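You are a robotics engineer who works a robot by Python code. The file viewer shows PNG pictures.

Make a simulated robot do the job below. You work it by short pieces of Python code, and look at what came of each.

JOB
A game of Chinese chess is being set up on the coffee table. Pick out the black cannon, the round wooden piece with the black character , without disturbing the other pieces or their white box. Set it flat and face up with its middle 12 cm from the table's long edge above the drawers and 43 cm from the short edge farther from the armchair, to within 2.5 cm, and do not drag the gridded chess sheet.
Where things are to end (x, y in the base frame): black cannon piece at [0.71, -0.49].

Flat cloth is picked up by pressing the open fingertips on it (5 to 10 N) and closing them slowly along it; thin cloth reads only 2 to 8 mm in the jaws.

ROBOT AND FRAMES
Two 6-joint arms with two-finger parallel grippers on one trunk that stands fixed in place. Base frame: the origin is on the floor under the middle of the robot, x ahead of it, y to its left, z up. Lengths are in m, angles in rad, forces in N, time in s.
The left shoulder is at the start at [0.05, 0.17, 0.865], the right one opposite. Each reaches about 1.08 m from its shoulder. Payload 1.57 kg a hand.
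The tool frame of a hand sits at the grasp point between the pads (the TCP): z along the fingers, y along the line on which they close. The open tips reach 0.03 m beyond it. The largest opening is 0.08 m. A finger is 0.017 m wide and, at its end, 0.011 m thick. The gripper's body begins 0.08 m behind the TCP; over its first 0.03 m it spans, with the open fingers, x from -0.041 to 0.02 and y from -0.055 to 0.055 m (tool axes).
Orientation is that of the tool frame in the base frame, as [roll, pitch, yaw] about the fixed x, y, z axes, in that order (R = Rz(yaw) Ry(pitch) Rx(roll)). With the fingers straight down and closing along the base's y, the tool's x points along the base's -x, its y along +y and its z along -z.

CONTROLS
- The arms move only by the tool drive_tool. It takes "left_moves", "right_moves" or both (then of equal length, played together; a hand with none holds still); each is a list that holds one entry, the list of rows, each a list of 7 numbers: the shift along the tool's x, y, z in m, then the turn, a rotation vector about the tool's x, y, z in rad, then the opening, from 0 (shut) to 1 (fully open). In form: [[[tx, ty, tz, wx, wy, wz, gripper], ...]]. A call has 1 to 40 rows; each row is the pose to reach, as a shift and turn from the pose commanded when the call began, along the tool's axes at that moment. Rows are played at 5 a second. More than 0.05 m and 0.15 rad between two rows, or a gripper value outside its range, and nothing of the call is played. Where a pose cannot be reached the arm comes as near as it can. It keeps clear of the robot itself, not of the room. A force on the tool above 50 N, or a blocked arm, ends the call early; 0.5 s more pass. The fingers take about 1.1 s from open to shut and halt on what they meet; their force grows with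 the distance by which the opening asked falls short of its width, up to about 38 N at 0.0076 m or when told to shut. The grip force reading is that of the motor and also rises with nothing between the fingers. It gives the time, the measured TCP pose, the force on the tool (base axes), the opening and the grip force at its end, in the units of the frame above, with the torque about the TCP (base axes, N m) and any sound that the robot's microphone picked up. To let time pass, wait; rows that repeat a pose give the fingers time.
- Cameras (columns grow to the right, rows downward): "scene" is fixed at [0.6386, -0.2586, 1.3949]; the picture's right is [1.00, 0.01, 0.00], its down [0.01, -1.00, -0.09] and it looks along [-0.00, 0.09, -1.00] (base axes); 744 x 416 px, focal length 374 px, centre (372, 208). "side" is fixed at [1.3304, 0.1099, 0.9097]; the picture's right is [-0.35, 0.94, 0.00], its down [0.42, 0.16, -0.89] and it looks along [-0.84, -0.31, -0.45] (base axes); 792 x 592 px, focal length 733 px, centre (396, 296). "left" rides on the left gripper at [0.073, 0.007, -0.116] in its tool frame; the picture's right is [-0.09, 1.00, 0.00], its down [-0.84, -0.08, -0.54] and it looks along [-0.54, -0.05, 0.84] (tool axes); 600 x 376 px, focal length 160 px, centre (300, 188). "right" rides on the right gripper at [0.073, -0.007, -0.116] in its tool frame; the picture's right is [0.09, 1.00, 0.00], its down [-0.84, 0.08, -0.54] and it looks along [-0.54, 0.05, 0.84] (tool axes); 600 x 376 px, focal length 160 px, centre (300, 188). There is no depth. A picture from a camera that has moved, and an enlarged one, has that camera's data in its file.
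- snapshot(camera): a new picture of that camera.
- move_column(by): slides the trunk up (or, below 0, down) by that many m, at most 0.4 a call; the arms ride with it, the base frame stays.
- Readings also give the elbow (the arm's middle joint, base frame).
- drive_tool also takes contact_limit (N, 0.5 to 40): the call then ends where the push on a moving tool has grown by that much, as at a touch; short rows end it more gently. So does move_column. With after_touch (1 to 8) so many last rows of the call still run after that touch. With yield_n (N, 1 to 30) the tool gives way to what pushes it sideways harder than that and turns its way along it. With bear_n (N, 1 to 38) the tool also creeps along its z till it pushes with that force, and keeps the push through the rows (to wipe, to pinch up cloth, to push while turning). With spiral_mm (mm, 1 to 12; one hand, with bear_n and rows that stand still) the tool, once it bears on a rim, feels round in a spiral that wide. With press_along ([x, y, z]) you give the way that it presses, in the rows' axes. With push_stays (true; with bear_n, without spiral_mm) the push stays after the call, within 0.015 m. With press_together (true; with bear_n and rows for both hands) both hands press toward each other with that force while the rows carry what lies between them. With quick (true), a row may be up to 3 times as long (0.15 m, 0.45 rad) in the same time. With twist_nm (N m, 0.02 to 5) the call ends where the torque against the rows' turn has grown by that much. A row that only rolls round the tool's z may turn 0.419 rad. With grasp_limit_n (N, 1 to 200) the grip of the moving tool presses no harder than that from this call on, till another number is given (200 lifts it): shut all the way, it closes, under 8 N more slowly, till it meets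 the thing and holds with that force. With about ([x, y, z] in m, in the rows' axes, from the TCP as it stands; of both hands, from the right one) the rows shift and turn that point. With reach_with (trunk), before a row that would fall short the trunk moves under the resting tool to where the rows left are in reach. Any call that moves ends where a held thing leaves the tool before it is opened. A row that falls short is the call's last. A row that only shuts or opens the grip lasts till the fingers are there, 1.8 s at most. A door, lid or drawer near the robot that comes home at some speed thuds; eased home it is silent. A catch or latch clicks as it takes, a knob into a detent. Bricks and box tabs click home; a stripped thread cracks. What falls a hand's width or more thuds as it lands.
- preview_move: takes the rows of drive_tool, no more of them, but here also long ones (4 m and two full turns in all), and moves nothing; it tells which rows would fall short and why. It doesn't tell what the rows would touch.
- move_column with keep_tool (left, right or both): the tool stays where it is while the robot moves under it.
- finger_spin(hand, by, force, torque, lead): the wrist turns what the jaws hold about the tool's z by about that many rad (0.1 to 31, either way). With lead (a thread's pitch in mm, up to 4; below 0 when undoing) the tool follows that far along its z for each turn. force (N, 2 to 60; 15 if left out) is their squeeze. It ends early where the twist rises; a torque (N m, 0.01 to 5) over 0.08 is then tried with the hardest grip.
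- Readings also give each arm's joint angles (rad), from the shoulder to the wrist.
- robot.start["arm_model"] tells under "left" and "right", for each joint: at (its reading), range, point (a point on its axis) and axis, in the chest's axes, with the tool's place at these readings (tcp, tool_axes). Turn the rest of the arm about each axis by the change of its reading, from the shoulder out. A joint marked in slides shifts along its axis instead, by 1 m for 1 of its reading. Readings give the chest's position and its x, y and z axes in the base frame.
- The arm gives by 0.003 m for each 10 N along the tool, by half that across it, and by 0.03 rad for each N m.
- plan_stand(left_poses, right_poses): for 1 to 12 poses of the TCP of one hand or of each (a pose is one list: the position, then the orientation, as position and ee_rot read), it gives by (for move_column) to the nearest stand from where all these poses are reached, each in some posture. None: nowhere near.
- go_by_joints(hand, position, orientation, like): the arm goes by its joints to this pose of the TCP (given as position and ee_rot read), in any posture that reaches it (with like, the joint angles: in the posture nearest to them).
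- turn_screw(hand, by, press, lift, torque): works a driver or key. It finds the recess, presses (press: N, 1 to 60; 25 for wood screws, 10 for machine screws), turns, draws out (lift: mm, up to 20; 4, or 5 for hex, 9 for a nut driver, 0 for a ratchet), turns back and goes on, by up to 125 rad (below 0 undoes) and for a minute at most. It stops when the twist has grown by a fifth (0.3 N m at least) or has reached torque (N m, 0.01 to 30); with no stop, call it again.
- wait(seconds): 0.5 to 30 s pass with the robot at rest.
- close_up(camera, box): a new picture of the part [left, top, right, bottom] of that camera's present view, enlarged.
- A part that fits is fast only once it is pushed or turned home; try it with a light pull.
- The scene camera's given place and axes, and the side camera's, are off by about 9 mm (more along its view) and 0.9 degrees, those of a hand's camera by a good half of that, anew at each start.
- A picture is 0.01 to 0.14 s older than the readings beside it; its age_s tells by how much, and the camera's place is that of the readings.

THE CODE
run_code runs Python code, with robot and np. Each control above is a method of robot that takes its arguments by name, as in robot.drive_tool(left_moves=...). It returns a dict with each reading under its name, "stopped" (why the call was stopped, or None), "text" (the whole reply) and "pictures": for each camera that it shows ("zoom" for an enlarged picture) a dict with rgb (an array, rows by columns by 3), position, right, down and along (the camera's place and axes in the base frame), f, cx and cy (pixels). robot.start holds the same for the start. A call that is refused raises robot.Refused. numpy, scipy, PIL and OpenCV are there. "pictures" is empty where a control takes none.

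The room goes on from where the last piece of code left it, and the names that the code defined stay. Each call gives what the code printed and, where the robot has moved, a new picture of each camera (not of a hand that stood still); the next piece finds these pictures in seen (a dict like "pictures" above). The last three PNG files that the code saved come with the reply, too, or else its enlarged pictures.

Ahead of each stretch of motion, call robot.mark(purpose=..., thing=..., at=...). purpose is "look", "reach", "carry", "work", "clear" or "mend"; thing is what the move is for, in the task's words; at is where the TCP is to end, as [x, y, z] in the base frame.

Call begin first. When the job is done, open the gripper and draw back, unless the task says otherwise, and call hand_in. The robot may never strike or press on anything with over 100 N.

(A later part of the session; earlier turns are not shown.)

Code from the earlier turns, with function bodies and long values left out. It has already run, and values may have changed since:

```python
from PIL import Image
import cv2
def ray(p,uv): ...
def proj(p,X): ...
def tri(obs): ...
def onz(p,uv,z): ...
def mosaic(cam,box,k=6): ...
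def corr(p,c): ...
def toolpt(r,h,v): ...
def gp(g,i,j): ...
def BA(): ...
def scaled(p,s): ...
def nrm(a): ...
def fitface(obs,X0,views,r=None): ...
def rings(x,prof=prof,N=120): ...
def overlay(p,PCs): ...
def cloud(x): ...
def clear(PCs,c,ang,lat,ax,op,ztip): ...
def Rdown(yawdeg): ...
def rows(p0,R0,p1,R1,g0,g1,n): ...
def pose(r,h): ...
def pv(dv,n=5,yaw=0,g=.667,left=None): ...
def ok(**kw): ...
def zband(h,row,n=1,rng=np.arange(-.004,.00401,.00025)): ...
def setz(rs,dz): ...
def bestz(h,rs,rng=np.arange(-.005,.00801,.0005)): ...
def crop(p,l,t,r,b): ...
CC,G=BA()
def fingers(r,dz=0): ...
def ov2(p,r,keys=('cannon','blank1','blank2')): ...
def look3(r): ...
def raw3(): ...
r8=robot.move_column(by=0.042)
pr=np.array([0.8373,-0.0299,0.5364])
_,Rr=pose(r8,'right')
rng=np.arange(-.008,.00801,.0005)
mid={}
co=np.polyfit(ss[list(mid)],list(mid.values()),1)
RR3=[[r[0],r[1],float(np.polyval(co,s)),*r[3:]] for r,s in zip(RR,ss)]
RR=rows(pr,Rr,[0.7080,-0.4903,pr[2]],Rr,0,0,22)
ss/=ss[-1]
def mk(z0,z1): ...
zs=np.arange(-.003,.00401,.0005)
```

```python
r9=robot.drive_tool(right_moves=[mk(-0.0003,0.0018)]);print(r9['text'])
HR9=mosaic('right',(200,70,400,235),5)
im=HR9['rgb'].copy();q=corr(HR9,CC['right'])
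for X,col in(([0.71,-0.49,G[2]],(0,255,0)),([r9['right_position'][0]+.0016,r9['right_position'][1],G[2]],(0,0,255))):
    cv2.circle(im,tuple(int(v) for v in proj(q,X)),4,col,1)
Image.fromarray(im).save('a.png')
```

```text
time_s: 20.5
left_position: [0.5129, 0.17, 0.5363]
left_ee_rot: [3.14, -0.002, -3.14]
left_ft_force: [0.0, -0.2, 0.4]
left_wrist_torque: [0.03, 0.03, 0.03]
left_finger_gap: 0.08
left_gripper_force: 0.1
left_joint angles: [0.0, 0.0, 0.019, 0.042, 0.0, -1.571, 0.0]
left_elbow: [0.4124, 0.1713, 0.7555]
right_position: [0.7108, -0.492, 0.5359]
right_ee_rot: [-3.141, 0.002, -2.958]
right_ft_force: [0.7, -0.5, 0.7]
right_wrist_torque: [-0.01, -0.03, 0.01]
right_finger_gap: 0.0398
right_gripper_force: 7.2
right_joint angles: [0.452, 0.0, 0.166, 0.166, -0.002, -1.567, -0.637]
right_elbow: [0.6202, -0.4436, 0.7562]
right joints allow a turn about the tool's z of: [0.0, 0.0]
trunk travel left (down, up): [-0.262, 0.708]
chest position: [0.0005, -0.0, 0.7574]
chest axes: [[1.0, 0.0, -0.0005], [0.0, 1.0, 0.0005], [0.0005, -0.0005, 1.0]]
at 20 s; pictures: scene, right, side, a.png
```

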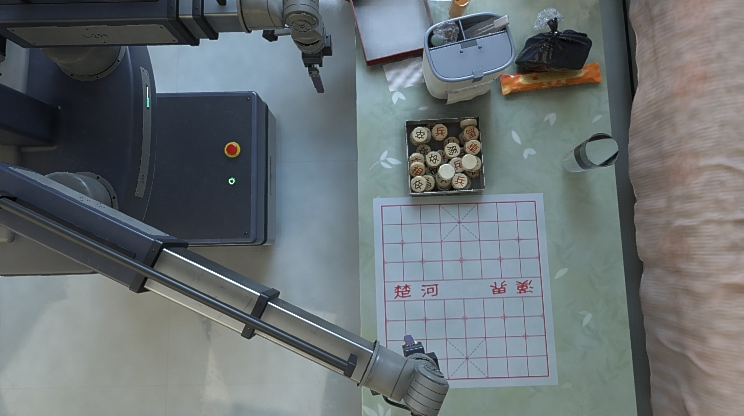

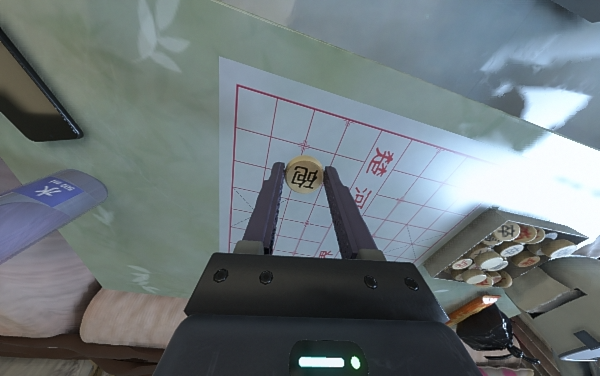

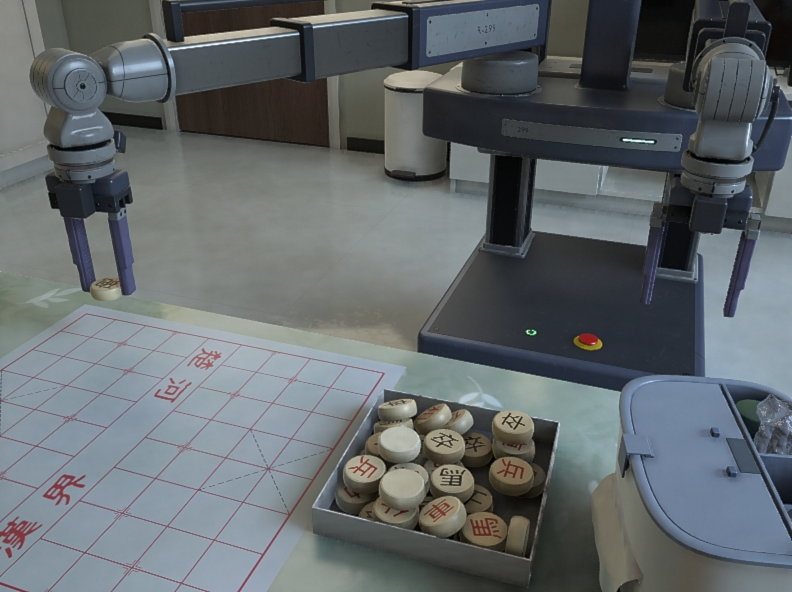

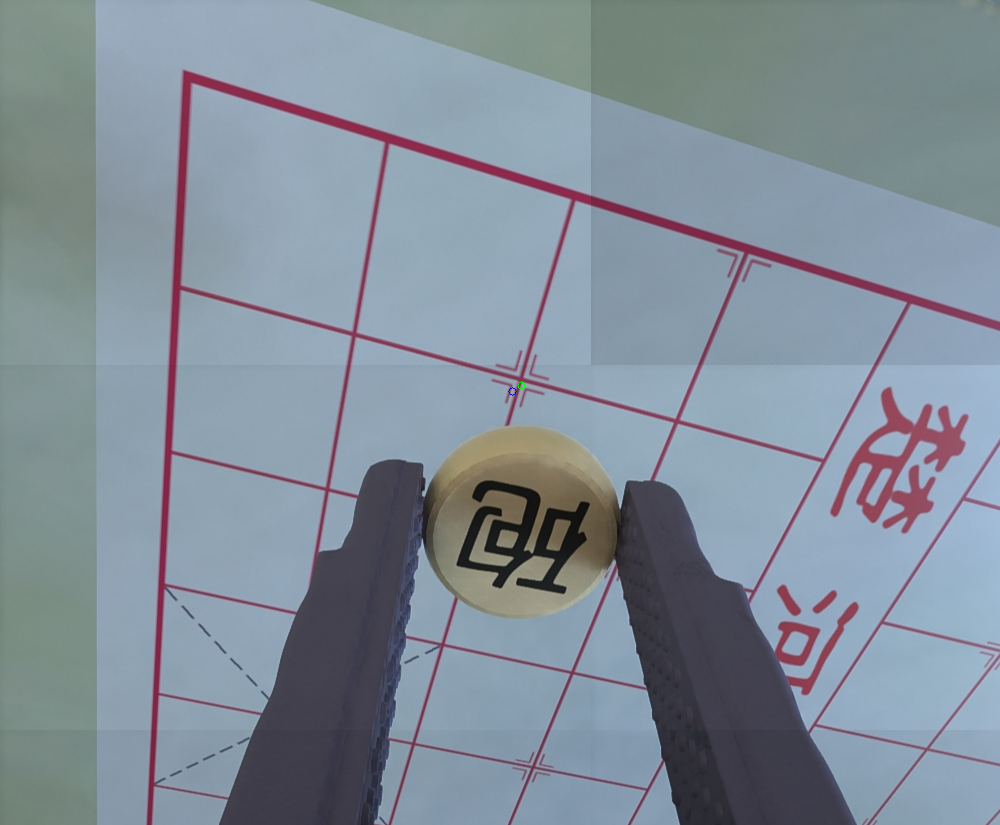

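```python
r10=robot.move_column(by=-0.0728,contact_limit=2.5);print(r10['text'])
HR10=scaled(mosaic('right',(245,125,365,225),6),1.5);HD10=robot.close_up(camera='side',box=[55,285,187,384])['pictures']['zoom']
Image.fromarray(HR10['rgb']).save('a.png');Image.fromarray(HD10['rgb']).save('b.png')
```

```text
time_s: 26.0
left_position: [0.5096, 0.1696, 0.464]
left_ee_rot: [3.142, 0.0, -3.14]
left_ft_force: [0.4, 0.1, 0.5]
left_wrist_torque: [0.01, 0.01, -0.01]
left_finger_gap: 0.08
left_gripper_force: 0.0
left_joint angles: [0.0, 0.0, 0.019, 0.042, 0.0, -1.571, 0.0]
left_elbow: [0.4118, 0.171, 0.6865]
right_position: [0.7099, -0.4913, 0.4631]
right_ee_rot: [-3.141, 0.002, -2.958]
right_ft_force: [-0.2, -0.1, 2.5]
right_wrist_torque: [-0.01, -0.02, 0.02]
right_finger_gap: 0.0398
right_gripper_force: 6.9
right_joint angles: [0.452, 0.0, 0.166, 0.166, -0.002, -1.567, -0.637]
right_elbow: [0.6235, -0.4473, 0.6857]
trunk travel left (down, up): [-0.189, 0.781]
chest position: [0.0005, -0.0001, 0.6838]
chest axes: [[1.0, 0.0, -0.0003], [0.0, 1.0, 0.0003], [0.0003, -0.0003, 1.0]]
stopped: the force on the tool changed by as much as was asked; the commanded pose is now the measured one
at 26 s; pictures: scene, right, left, side, a.png, b.png
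```

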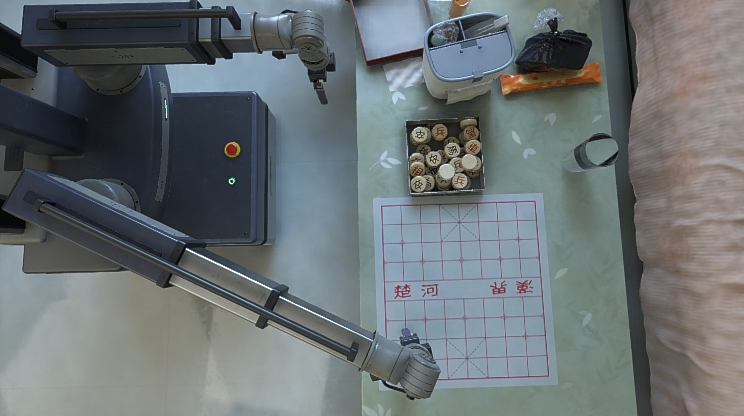

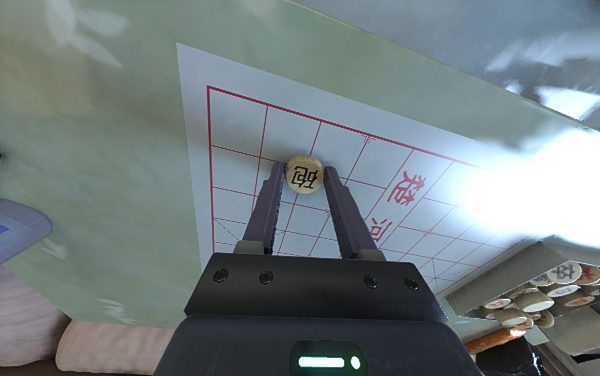

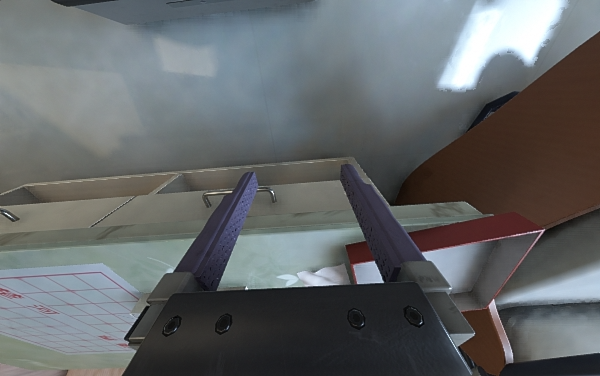

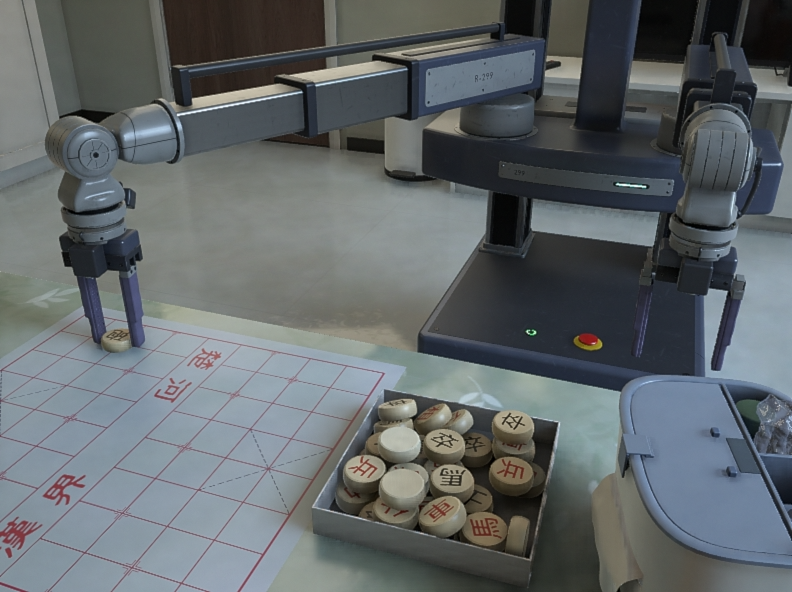

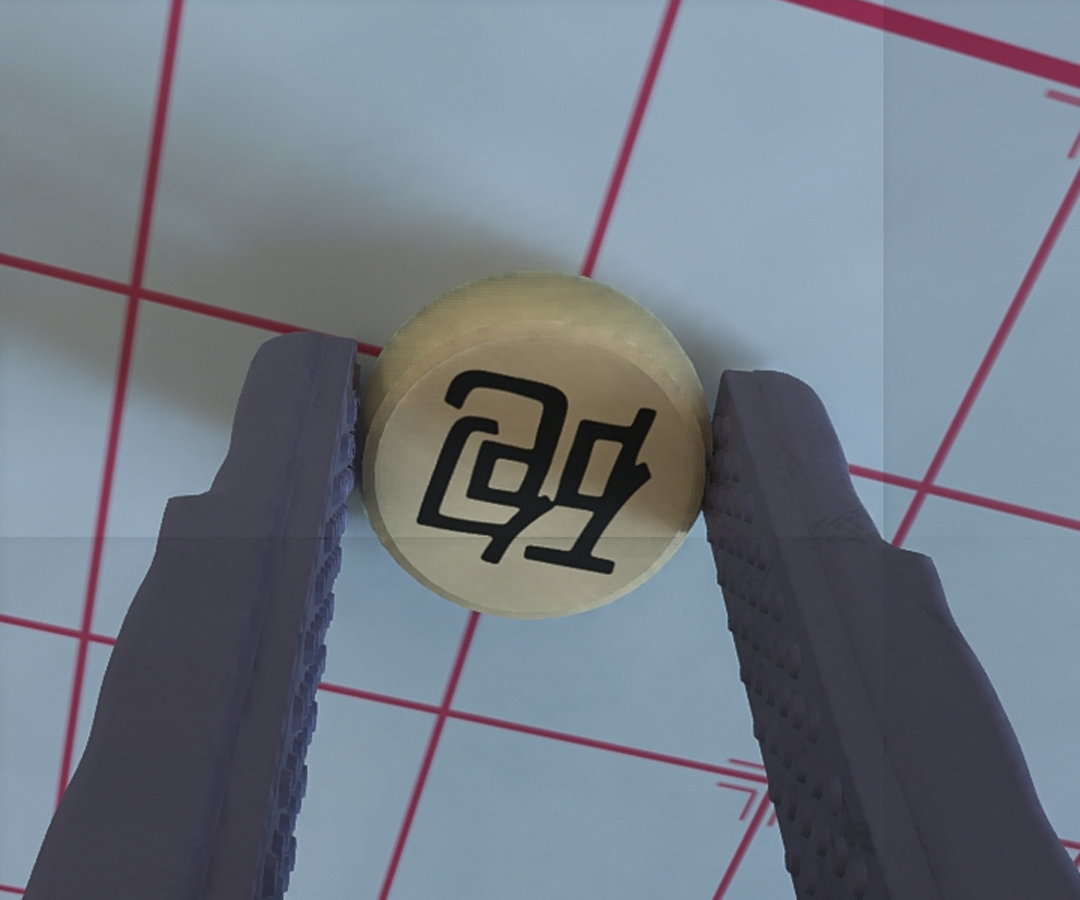

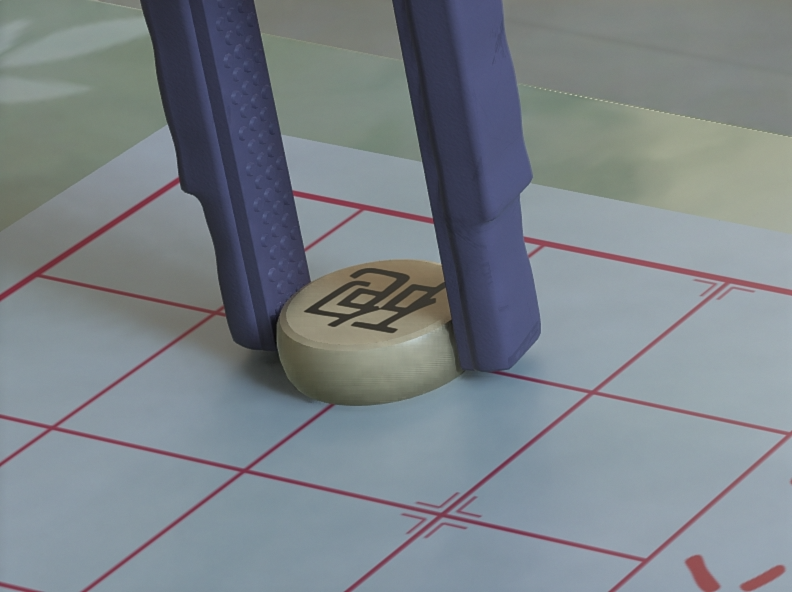

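```python
robot.mark(purpose='clear',thing='black cannon piece',at=[0.71,-0.491,0.623])
r11=robot.drive_tool(right_moves=[[[0,0,0,0,0,0,0.85]]]);print(r11['right_finger_gap'],r11['right_position'],r11['right_ft_force'],r11['stopped'])
assert r11['right_finger_gap']>0.055
r12=robot.move_column(by=0.16);print(r12['text'])
MSf=mosaic('scene',(340,90,600,416),4);MDf=mosaic('side',(0,280,600,592),3);MRf=mosaic('right',(0,0,420,260),4)
for n,p in zip('abc',(MSf,MDf,MRf)): Image.fromarray(p['rgb']).save(n+'.png')
```

```text
0.0677 [0.7101, -0.4916, 0.4629] [-0.2, 0.5, -0.2] None
time_s: 29.3
left_position: [0.5108, 0.1694, 0.6239]
left_ee_rot: [3.142, -0.002, -3.14]
left_ft_force: [-0.1, -0.1, 0.5]
left_wrist_torque: [0.01, -0.02, -0.01]
left_finger_gap: 0.08
left_gripper_force: 0.0
left_joint angles: [0.0, 0.0, 0.019, 0.042, 0.0, -1.571, 0.0]
left_elbow: [0.4118, 0.1702, 0.8433]
right_position: [0.7109, -0.49, 0.6227]
right_ee_rot: [-3.141, 0.002, -2.958]
right_ft_force: [0.3, 0.4, -1.0]
right_wrist_torque: [-0.01, -0.03, -0.01]
right_finger_gap: 0.0677
right_gripper_force: 0.0
right_joint angles: [0.452, 0.0, 0.166, 0.166, -0.002, -1.569, -0.637]
right_elbow: [0.6221, -0.4467, 0.8413]
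trunk travel left (down, up): [-0.349, 0.621]
chest position: [0.0001, -0.0003, 0.8437]
chest axes: [[1.0, 0.0, -0.0005], [0.0, 1.0, 0.0005], [0.0005, -0.0005, 1.0]]
at 29 s; pictures: scene, right, left, side, a.png, b.png, c.png
```

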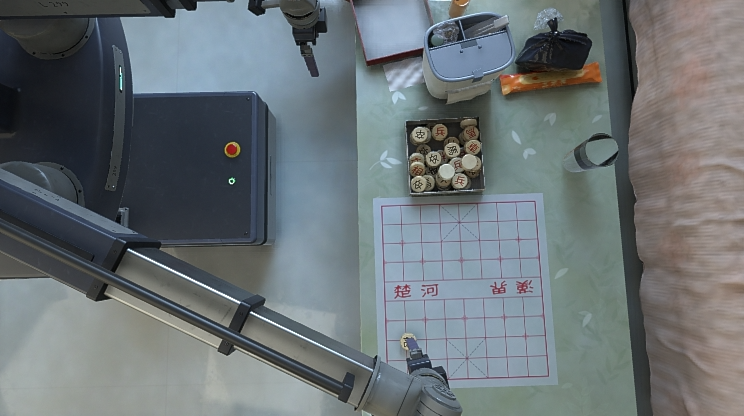

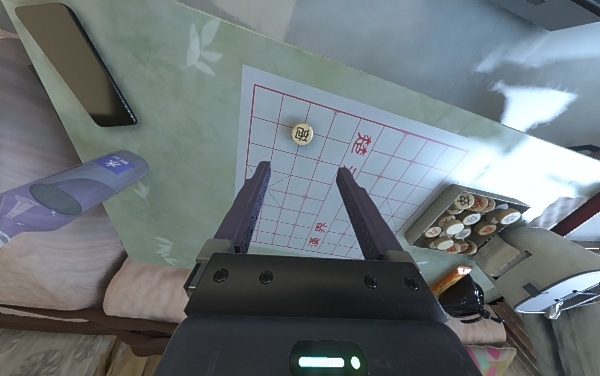

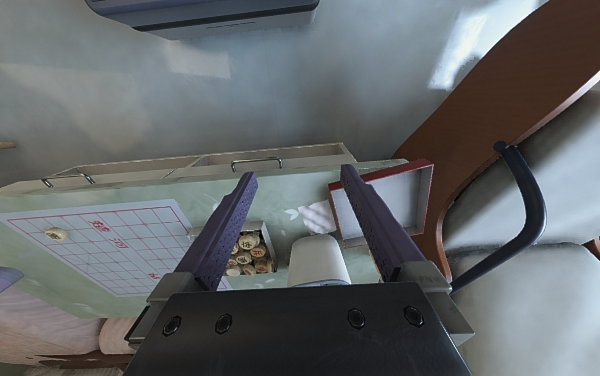

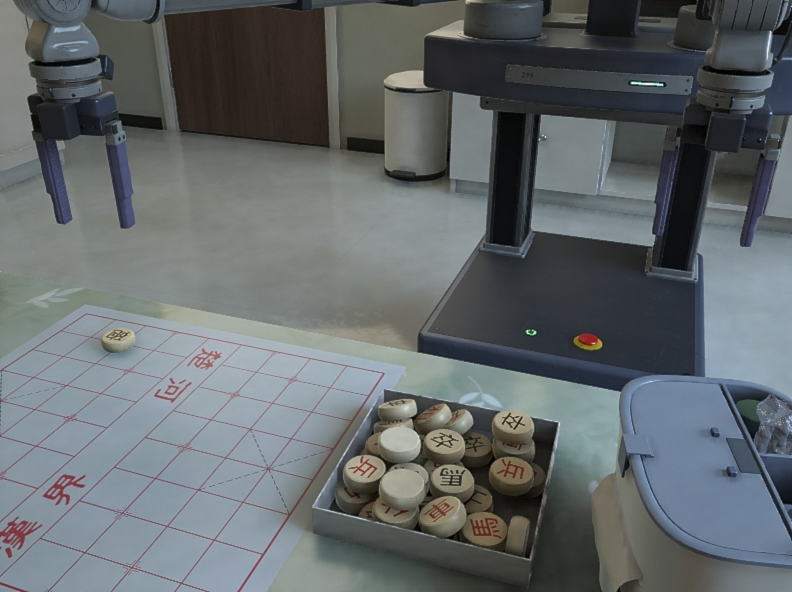

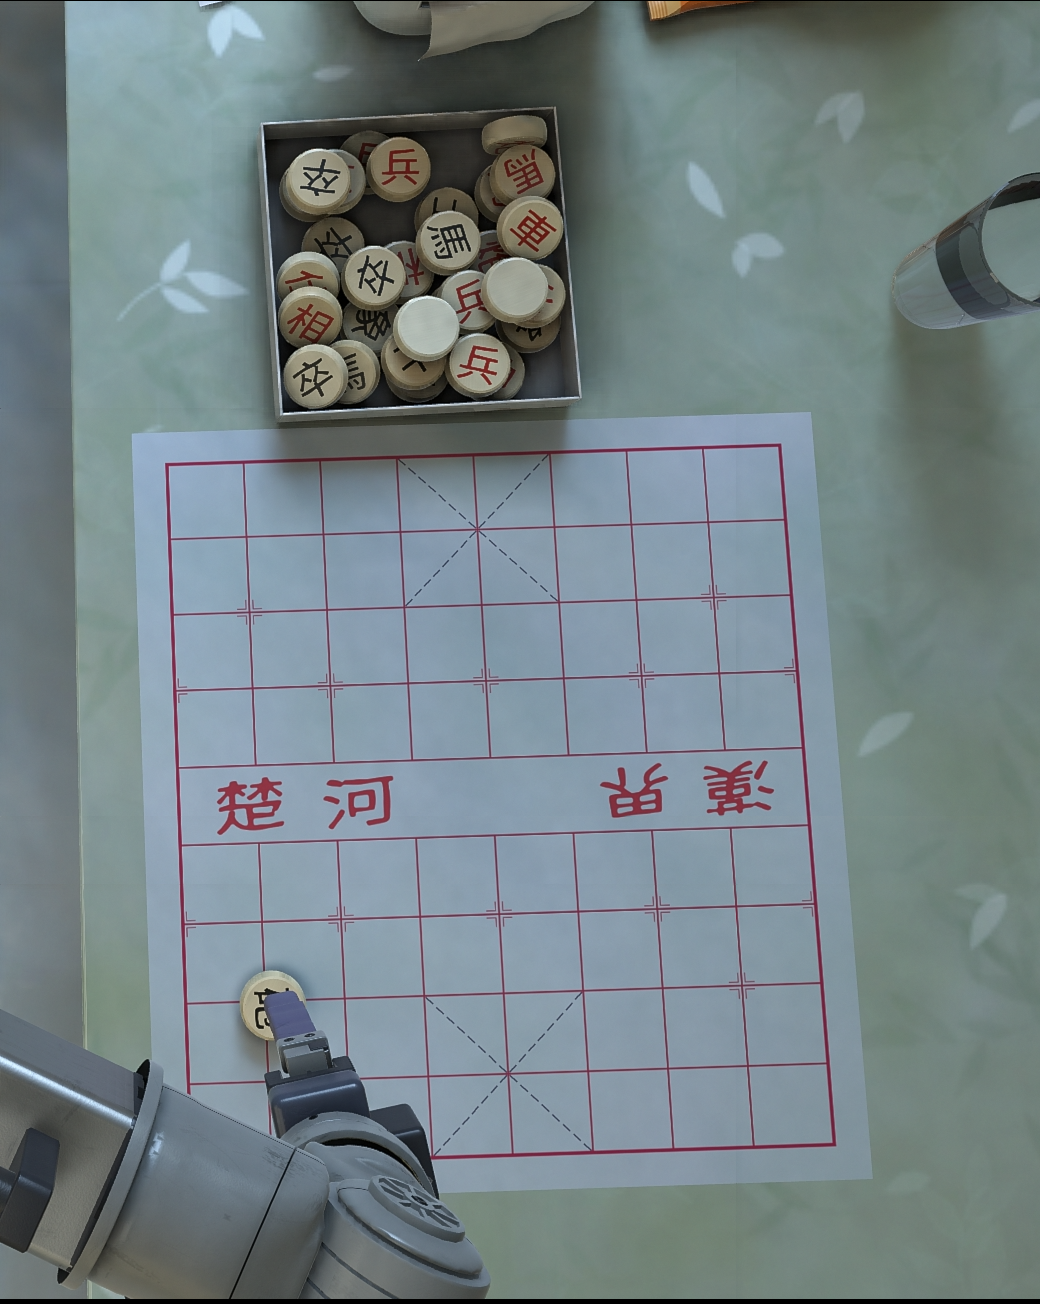

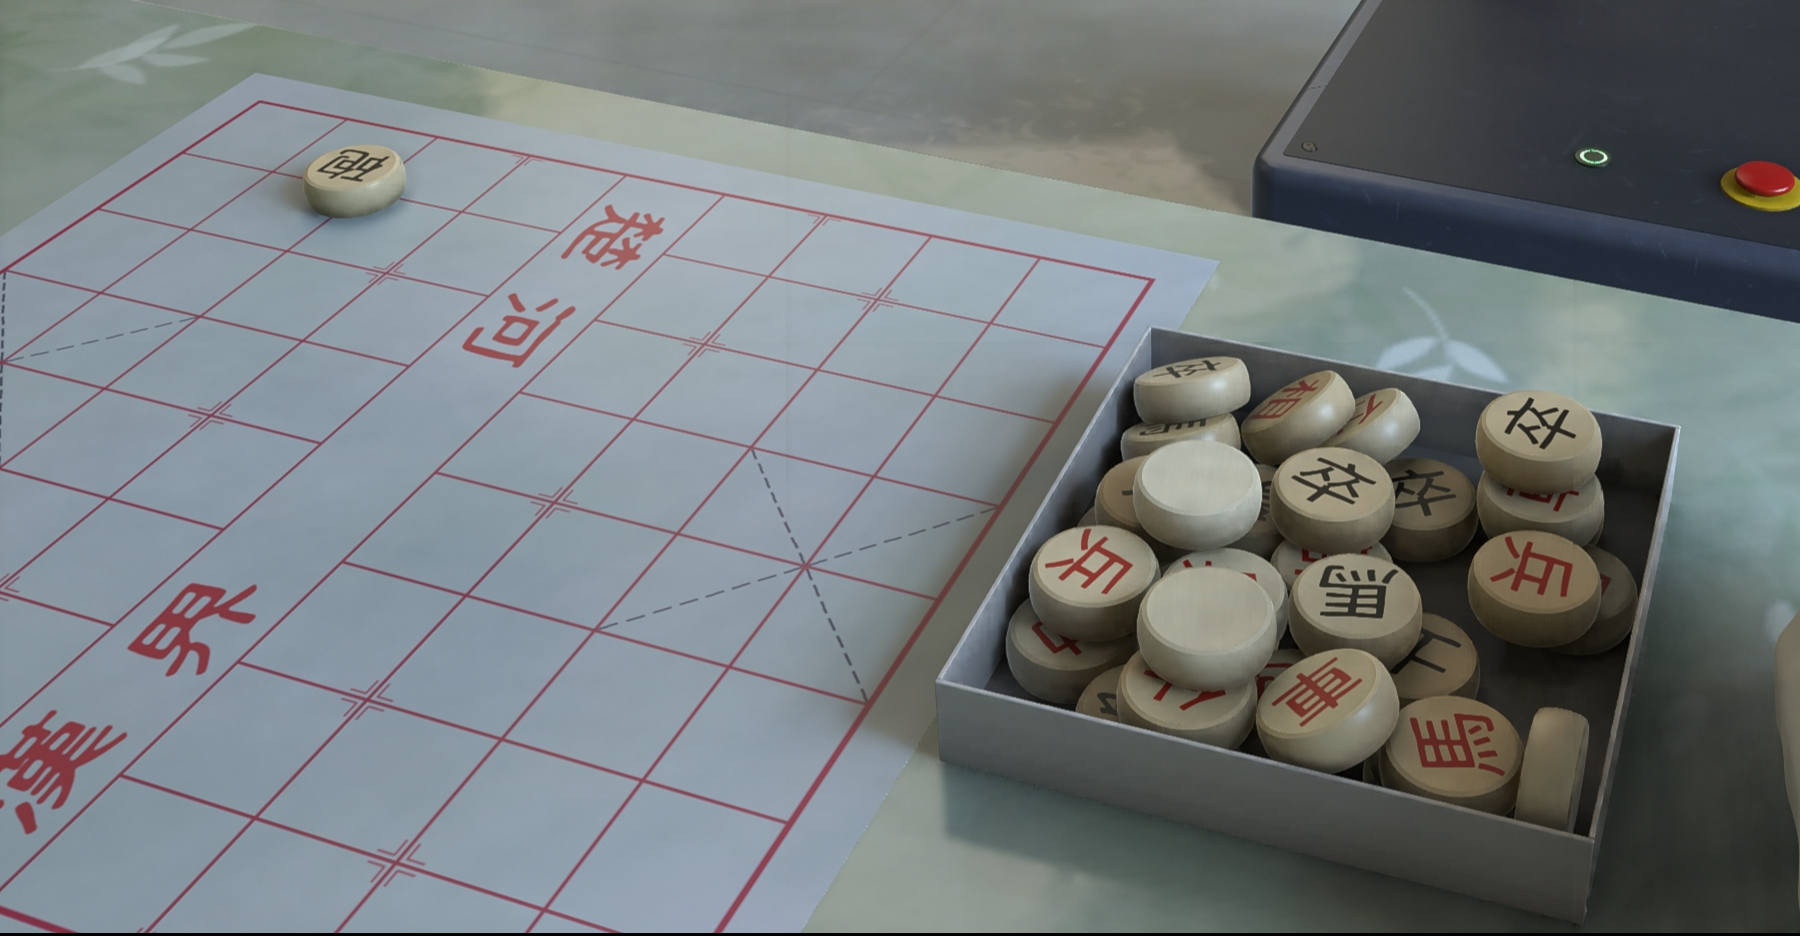

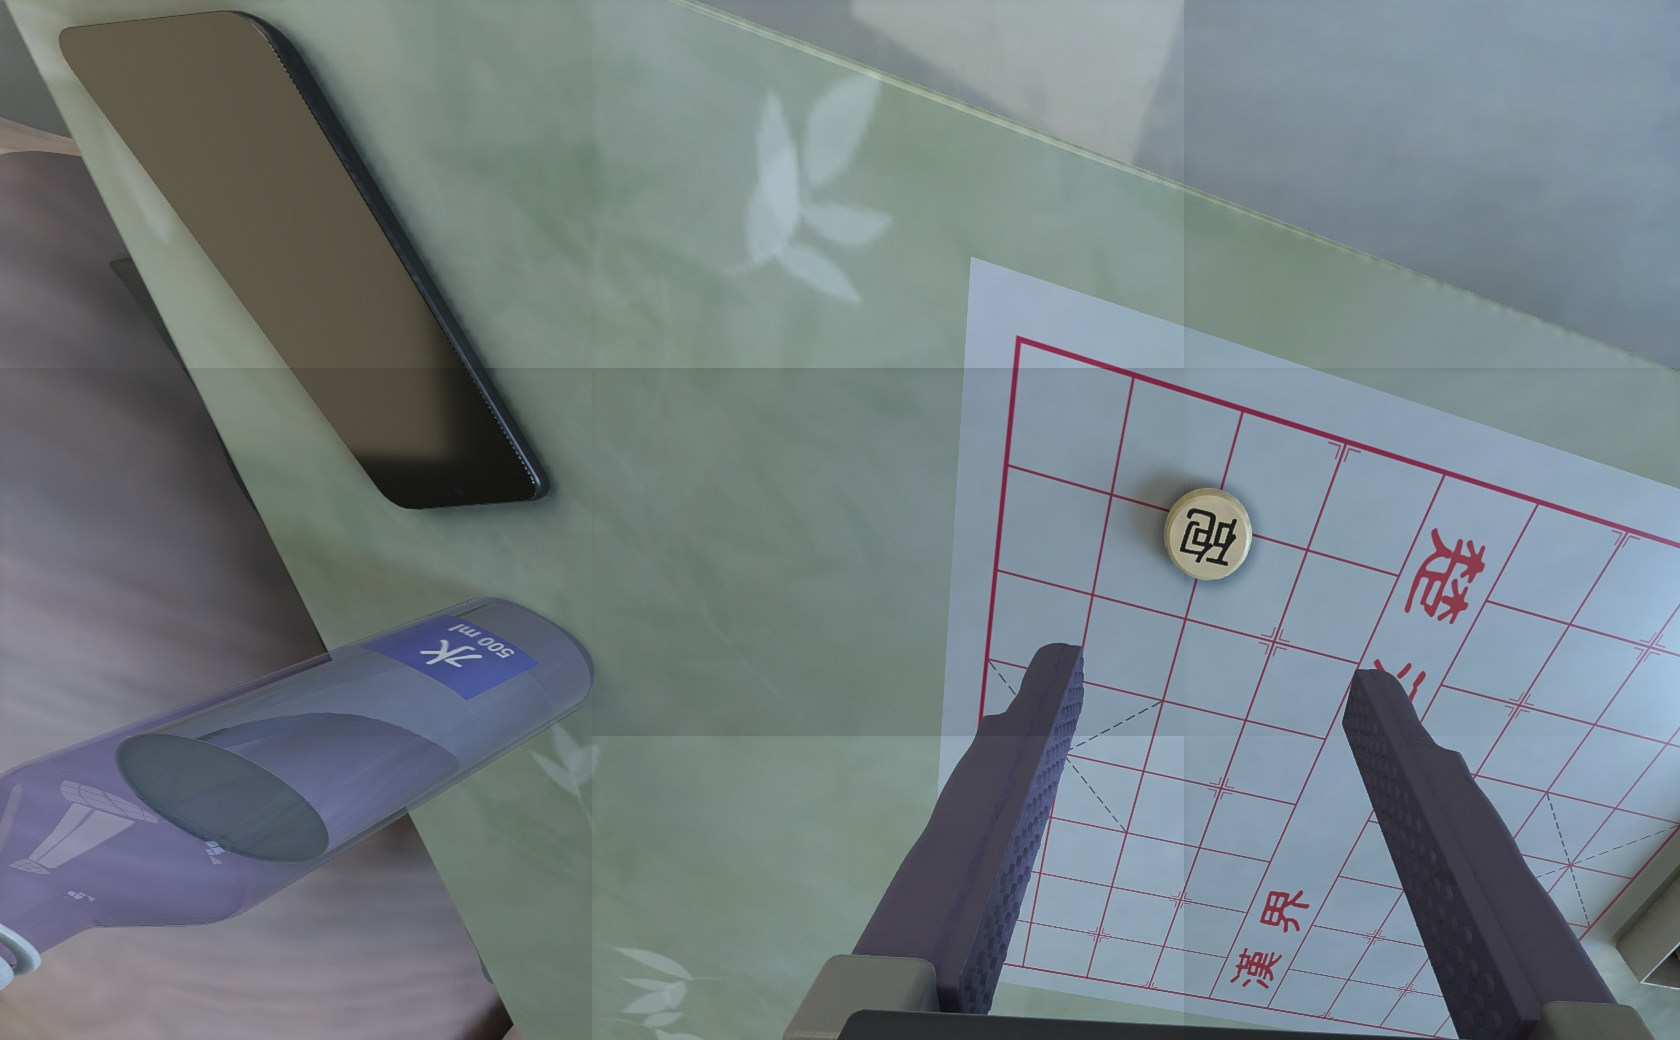

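```python
qs,qd,qr=corr(MSf,CC['scene']),corr(MDf,CC['side']),corr(MRf,CC['right'])
X,e=tri([(qs,np.array((272,1008))),(qd,np.array((352,166))),(qr,np.array((1208,537)))]);print(X,e)
for name,uvs in(('long',[(700,4),(1600,342)]),('short',[(50,92),(500,993)])):
    p0,p1=[onz(qr,uv,G[2])[:2] for uv in uvs];d=(p1-p0)/np.linalg.norm(p1-p0);v=X[:2]-p0
    print(name,p0,p1,abs(d[0]*v[1]-d[1]*v[0]))
```

```text
[ 0.71262795 -0.49017185  0.44481599] [array([0.6, 0.1]), array([ 0.3, -0.1]), array([ 0.1, -0.7])]
long [ 0.59760856 -0.69815794] [ 0.59694951 -0.3564611 ] 0.11542033079735155
short [ 0.68203438 -0.91696777] [ 1.19681569 -0.91587002] 0.4267297063307617
at 29 s; pictures: none, as the robot has not moved
```

Request:
hand_in()

```text
Handed in.
```

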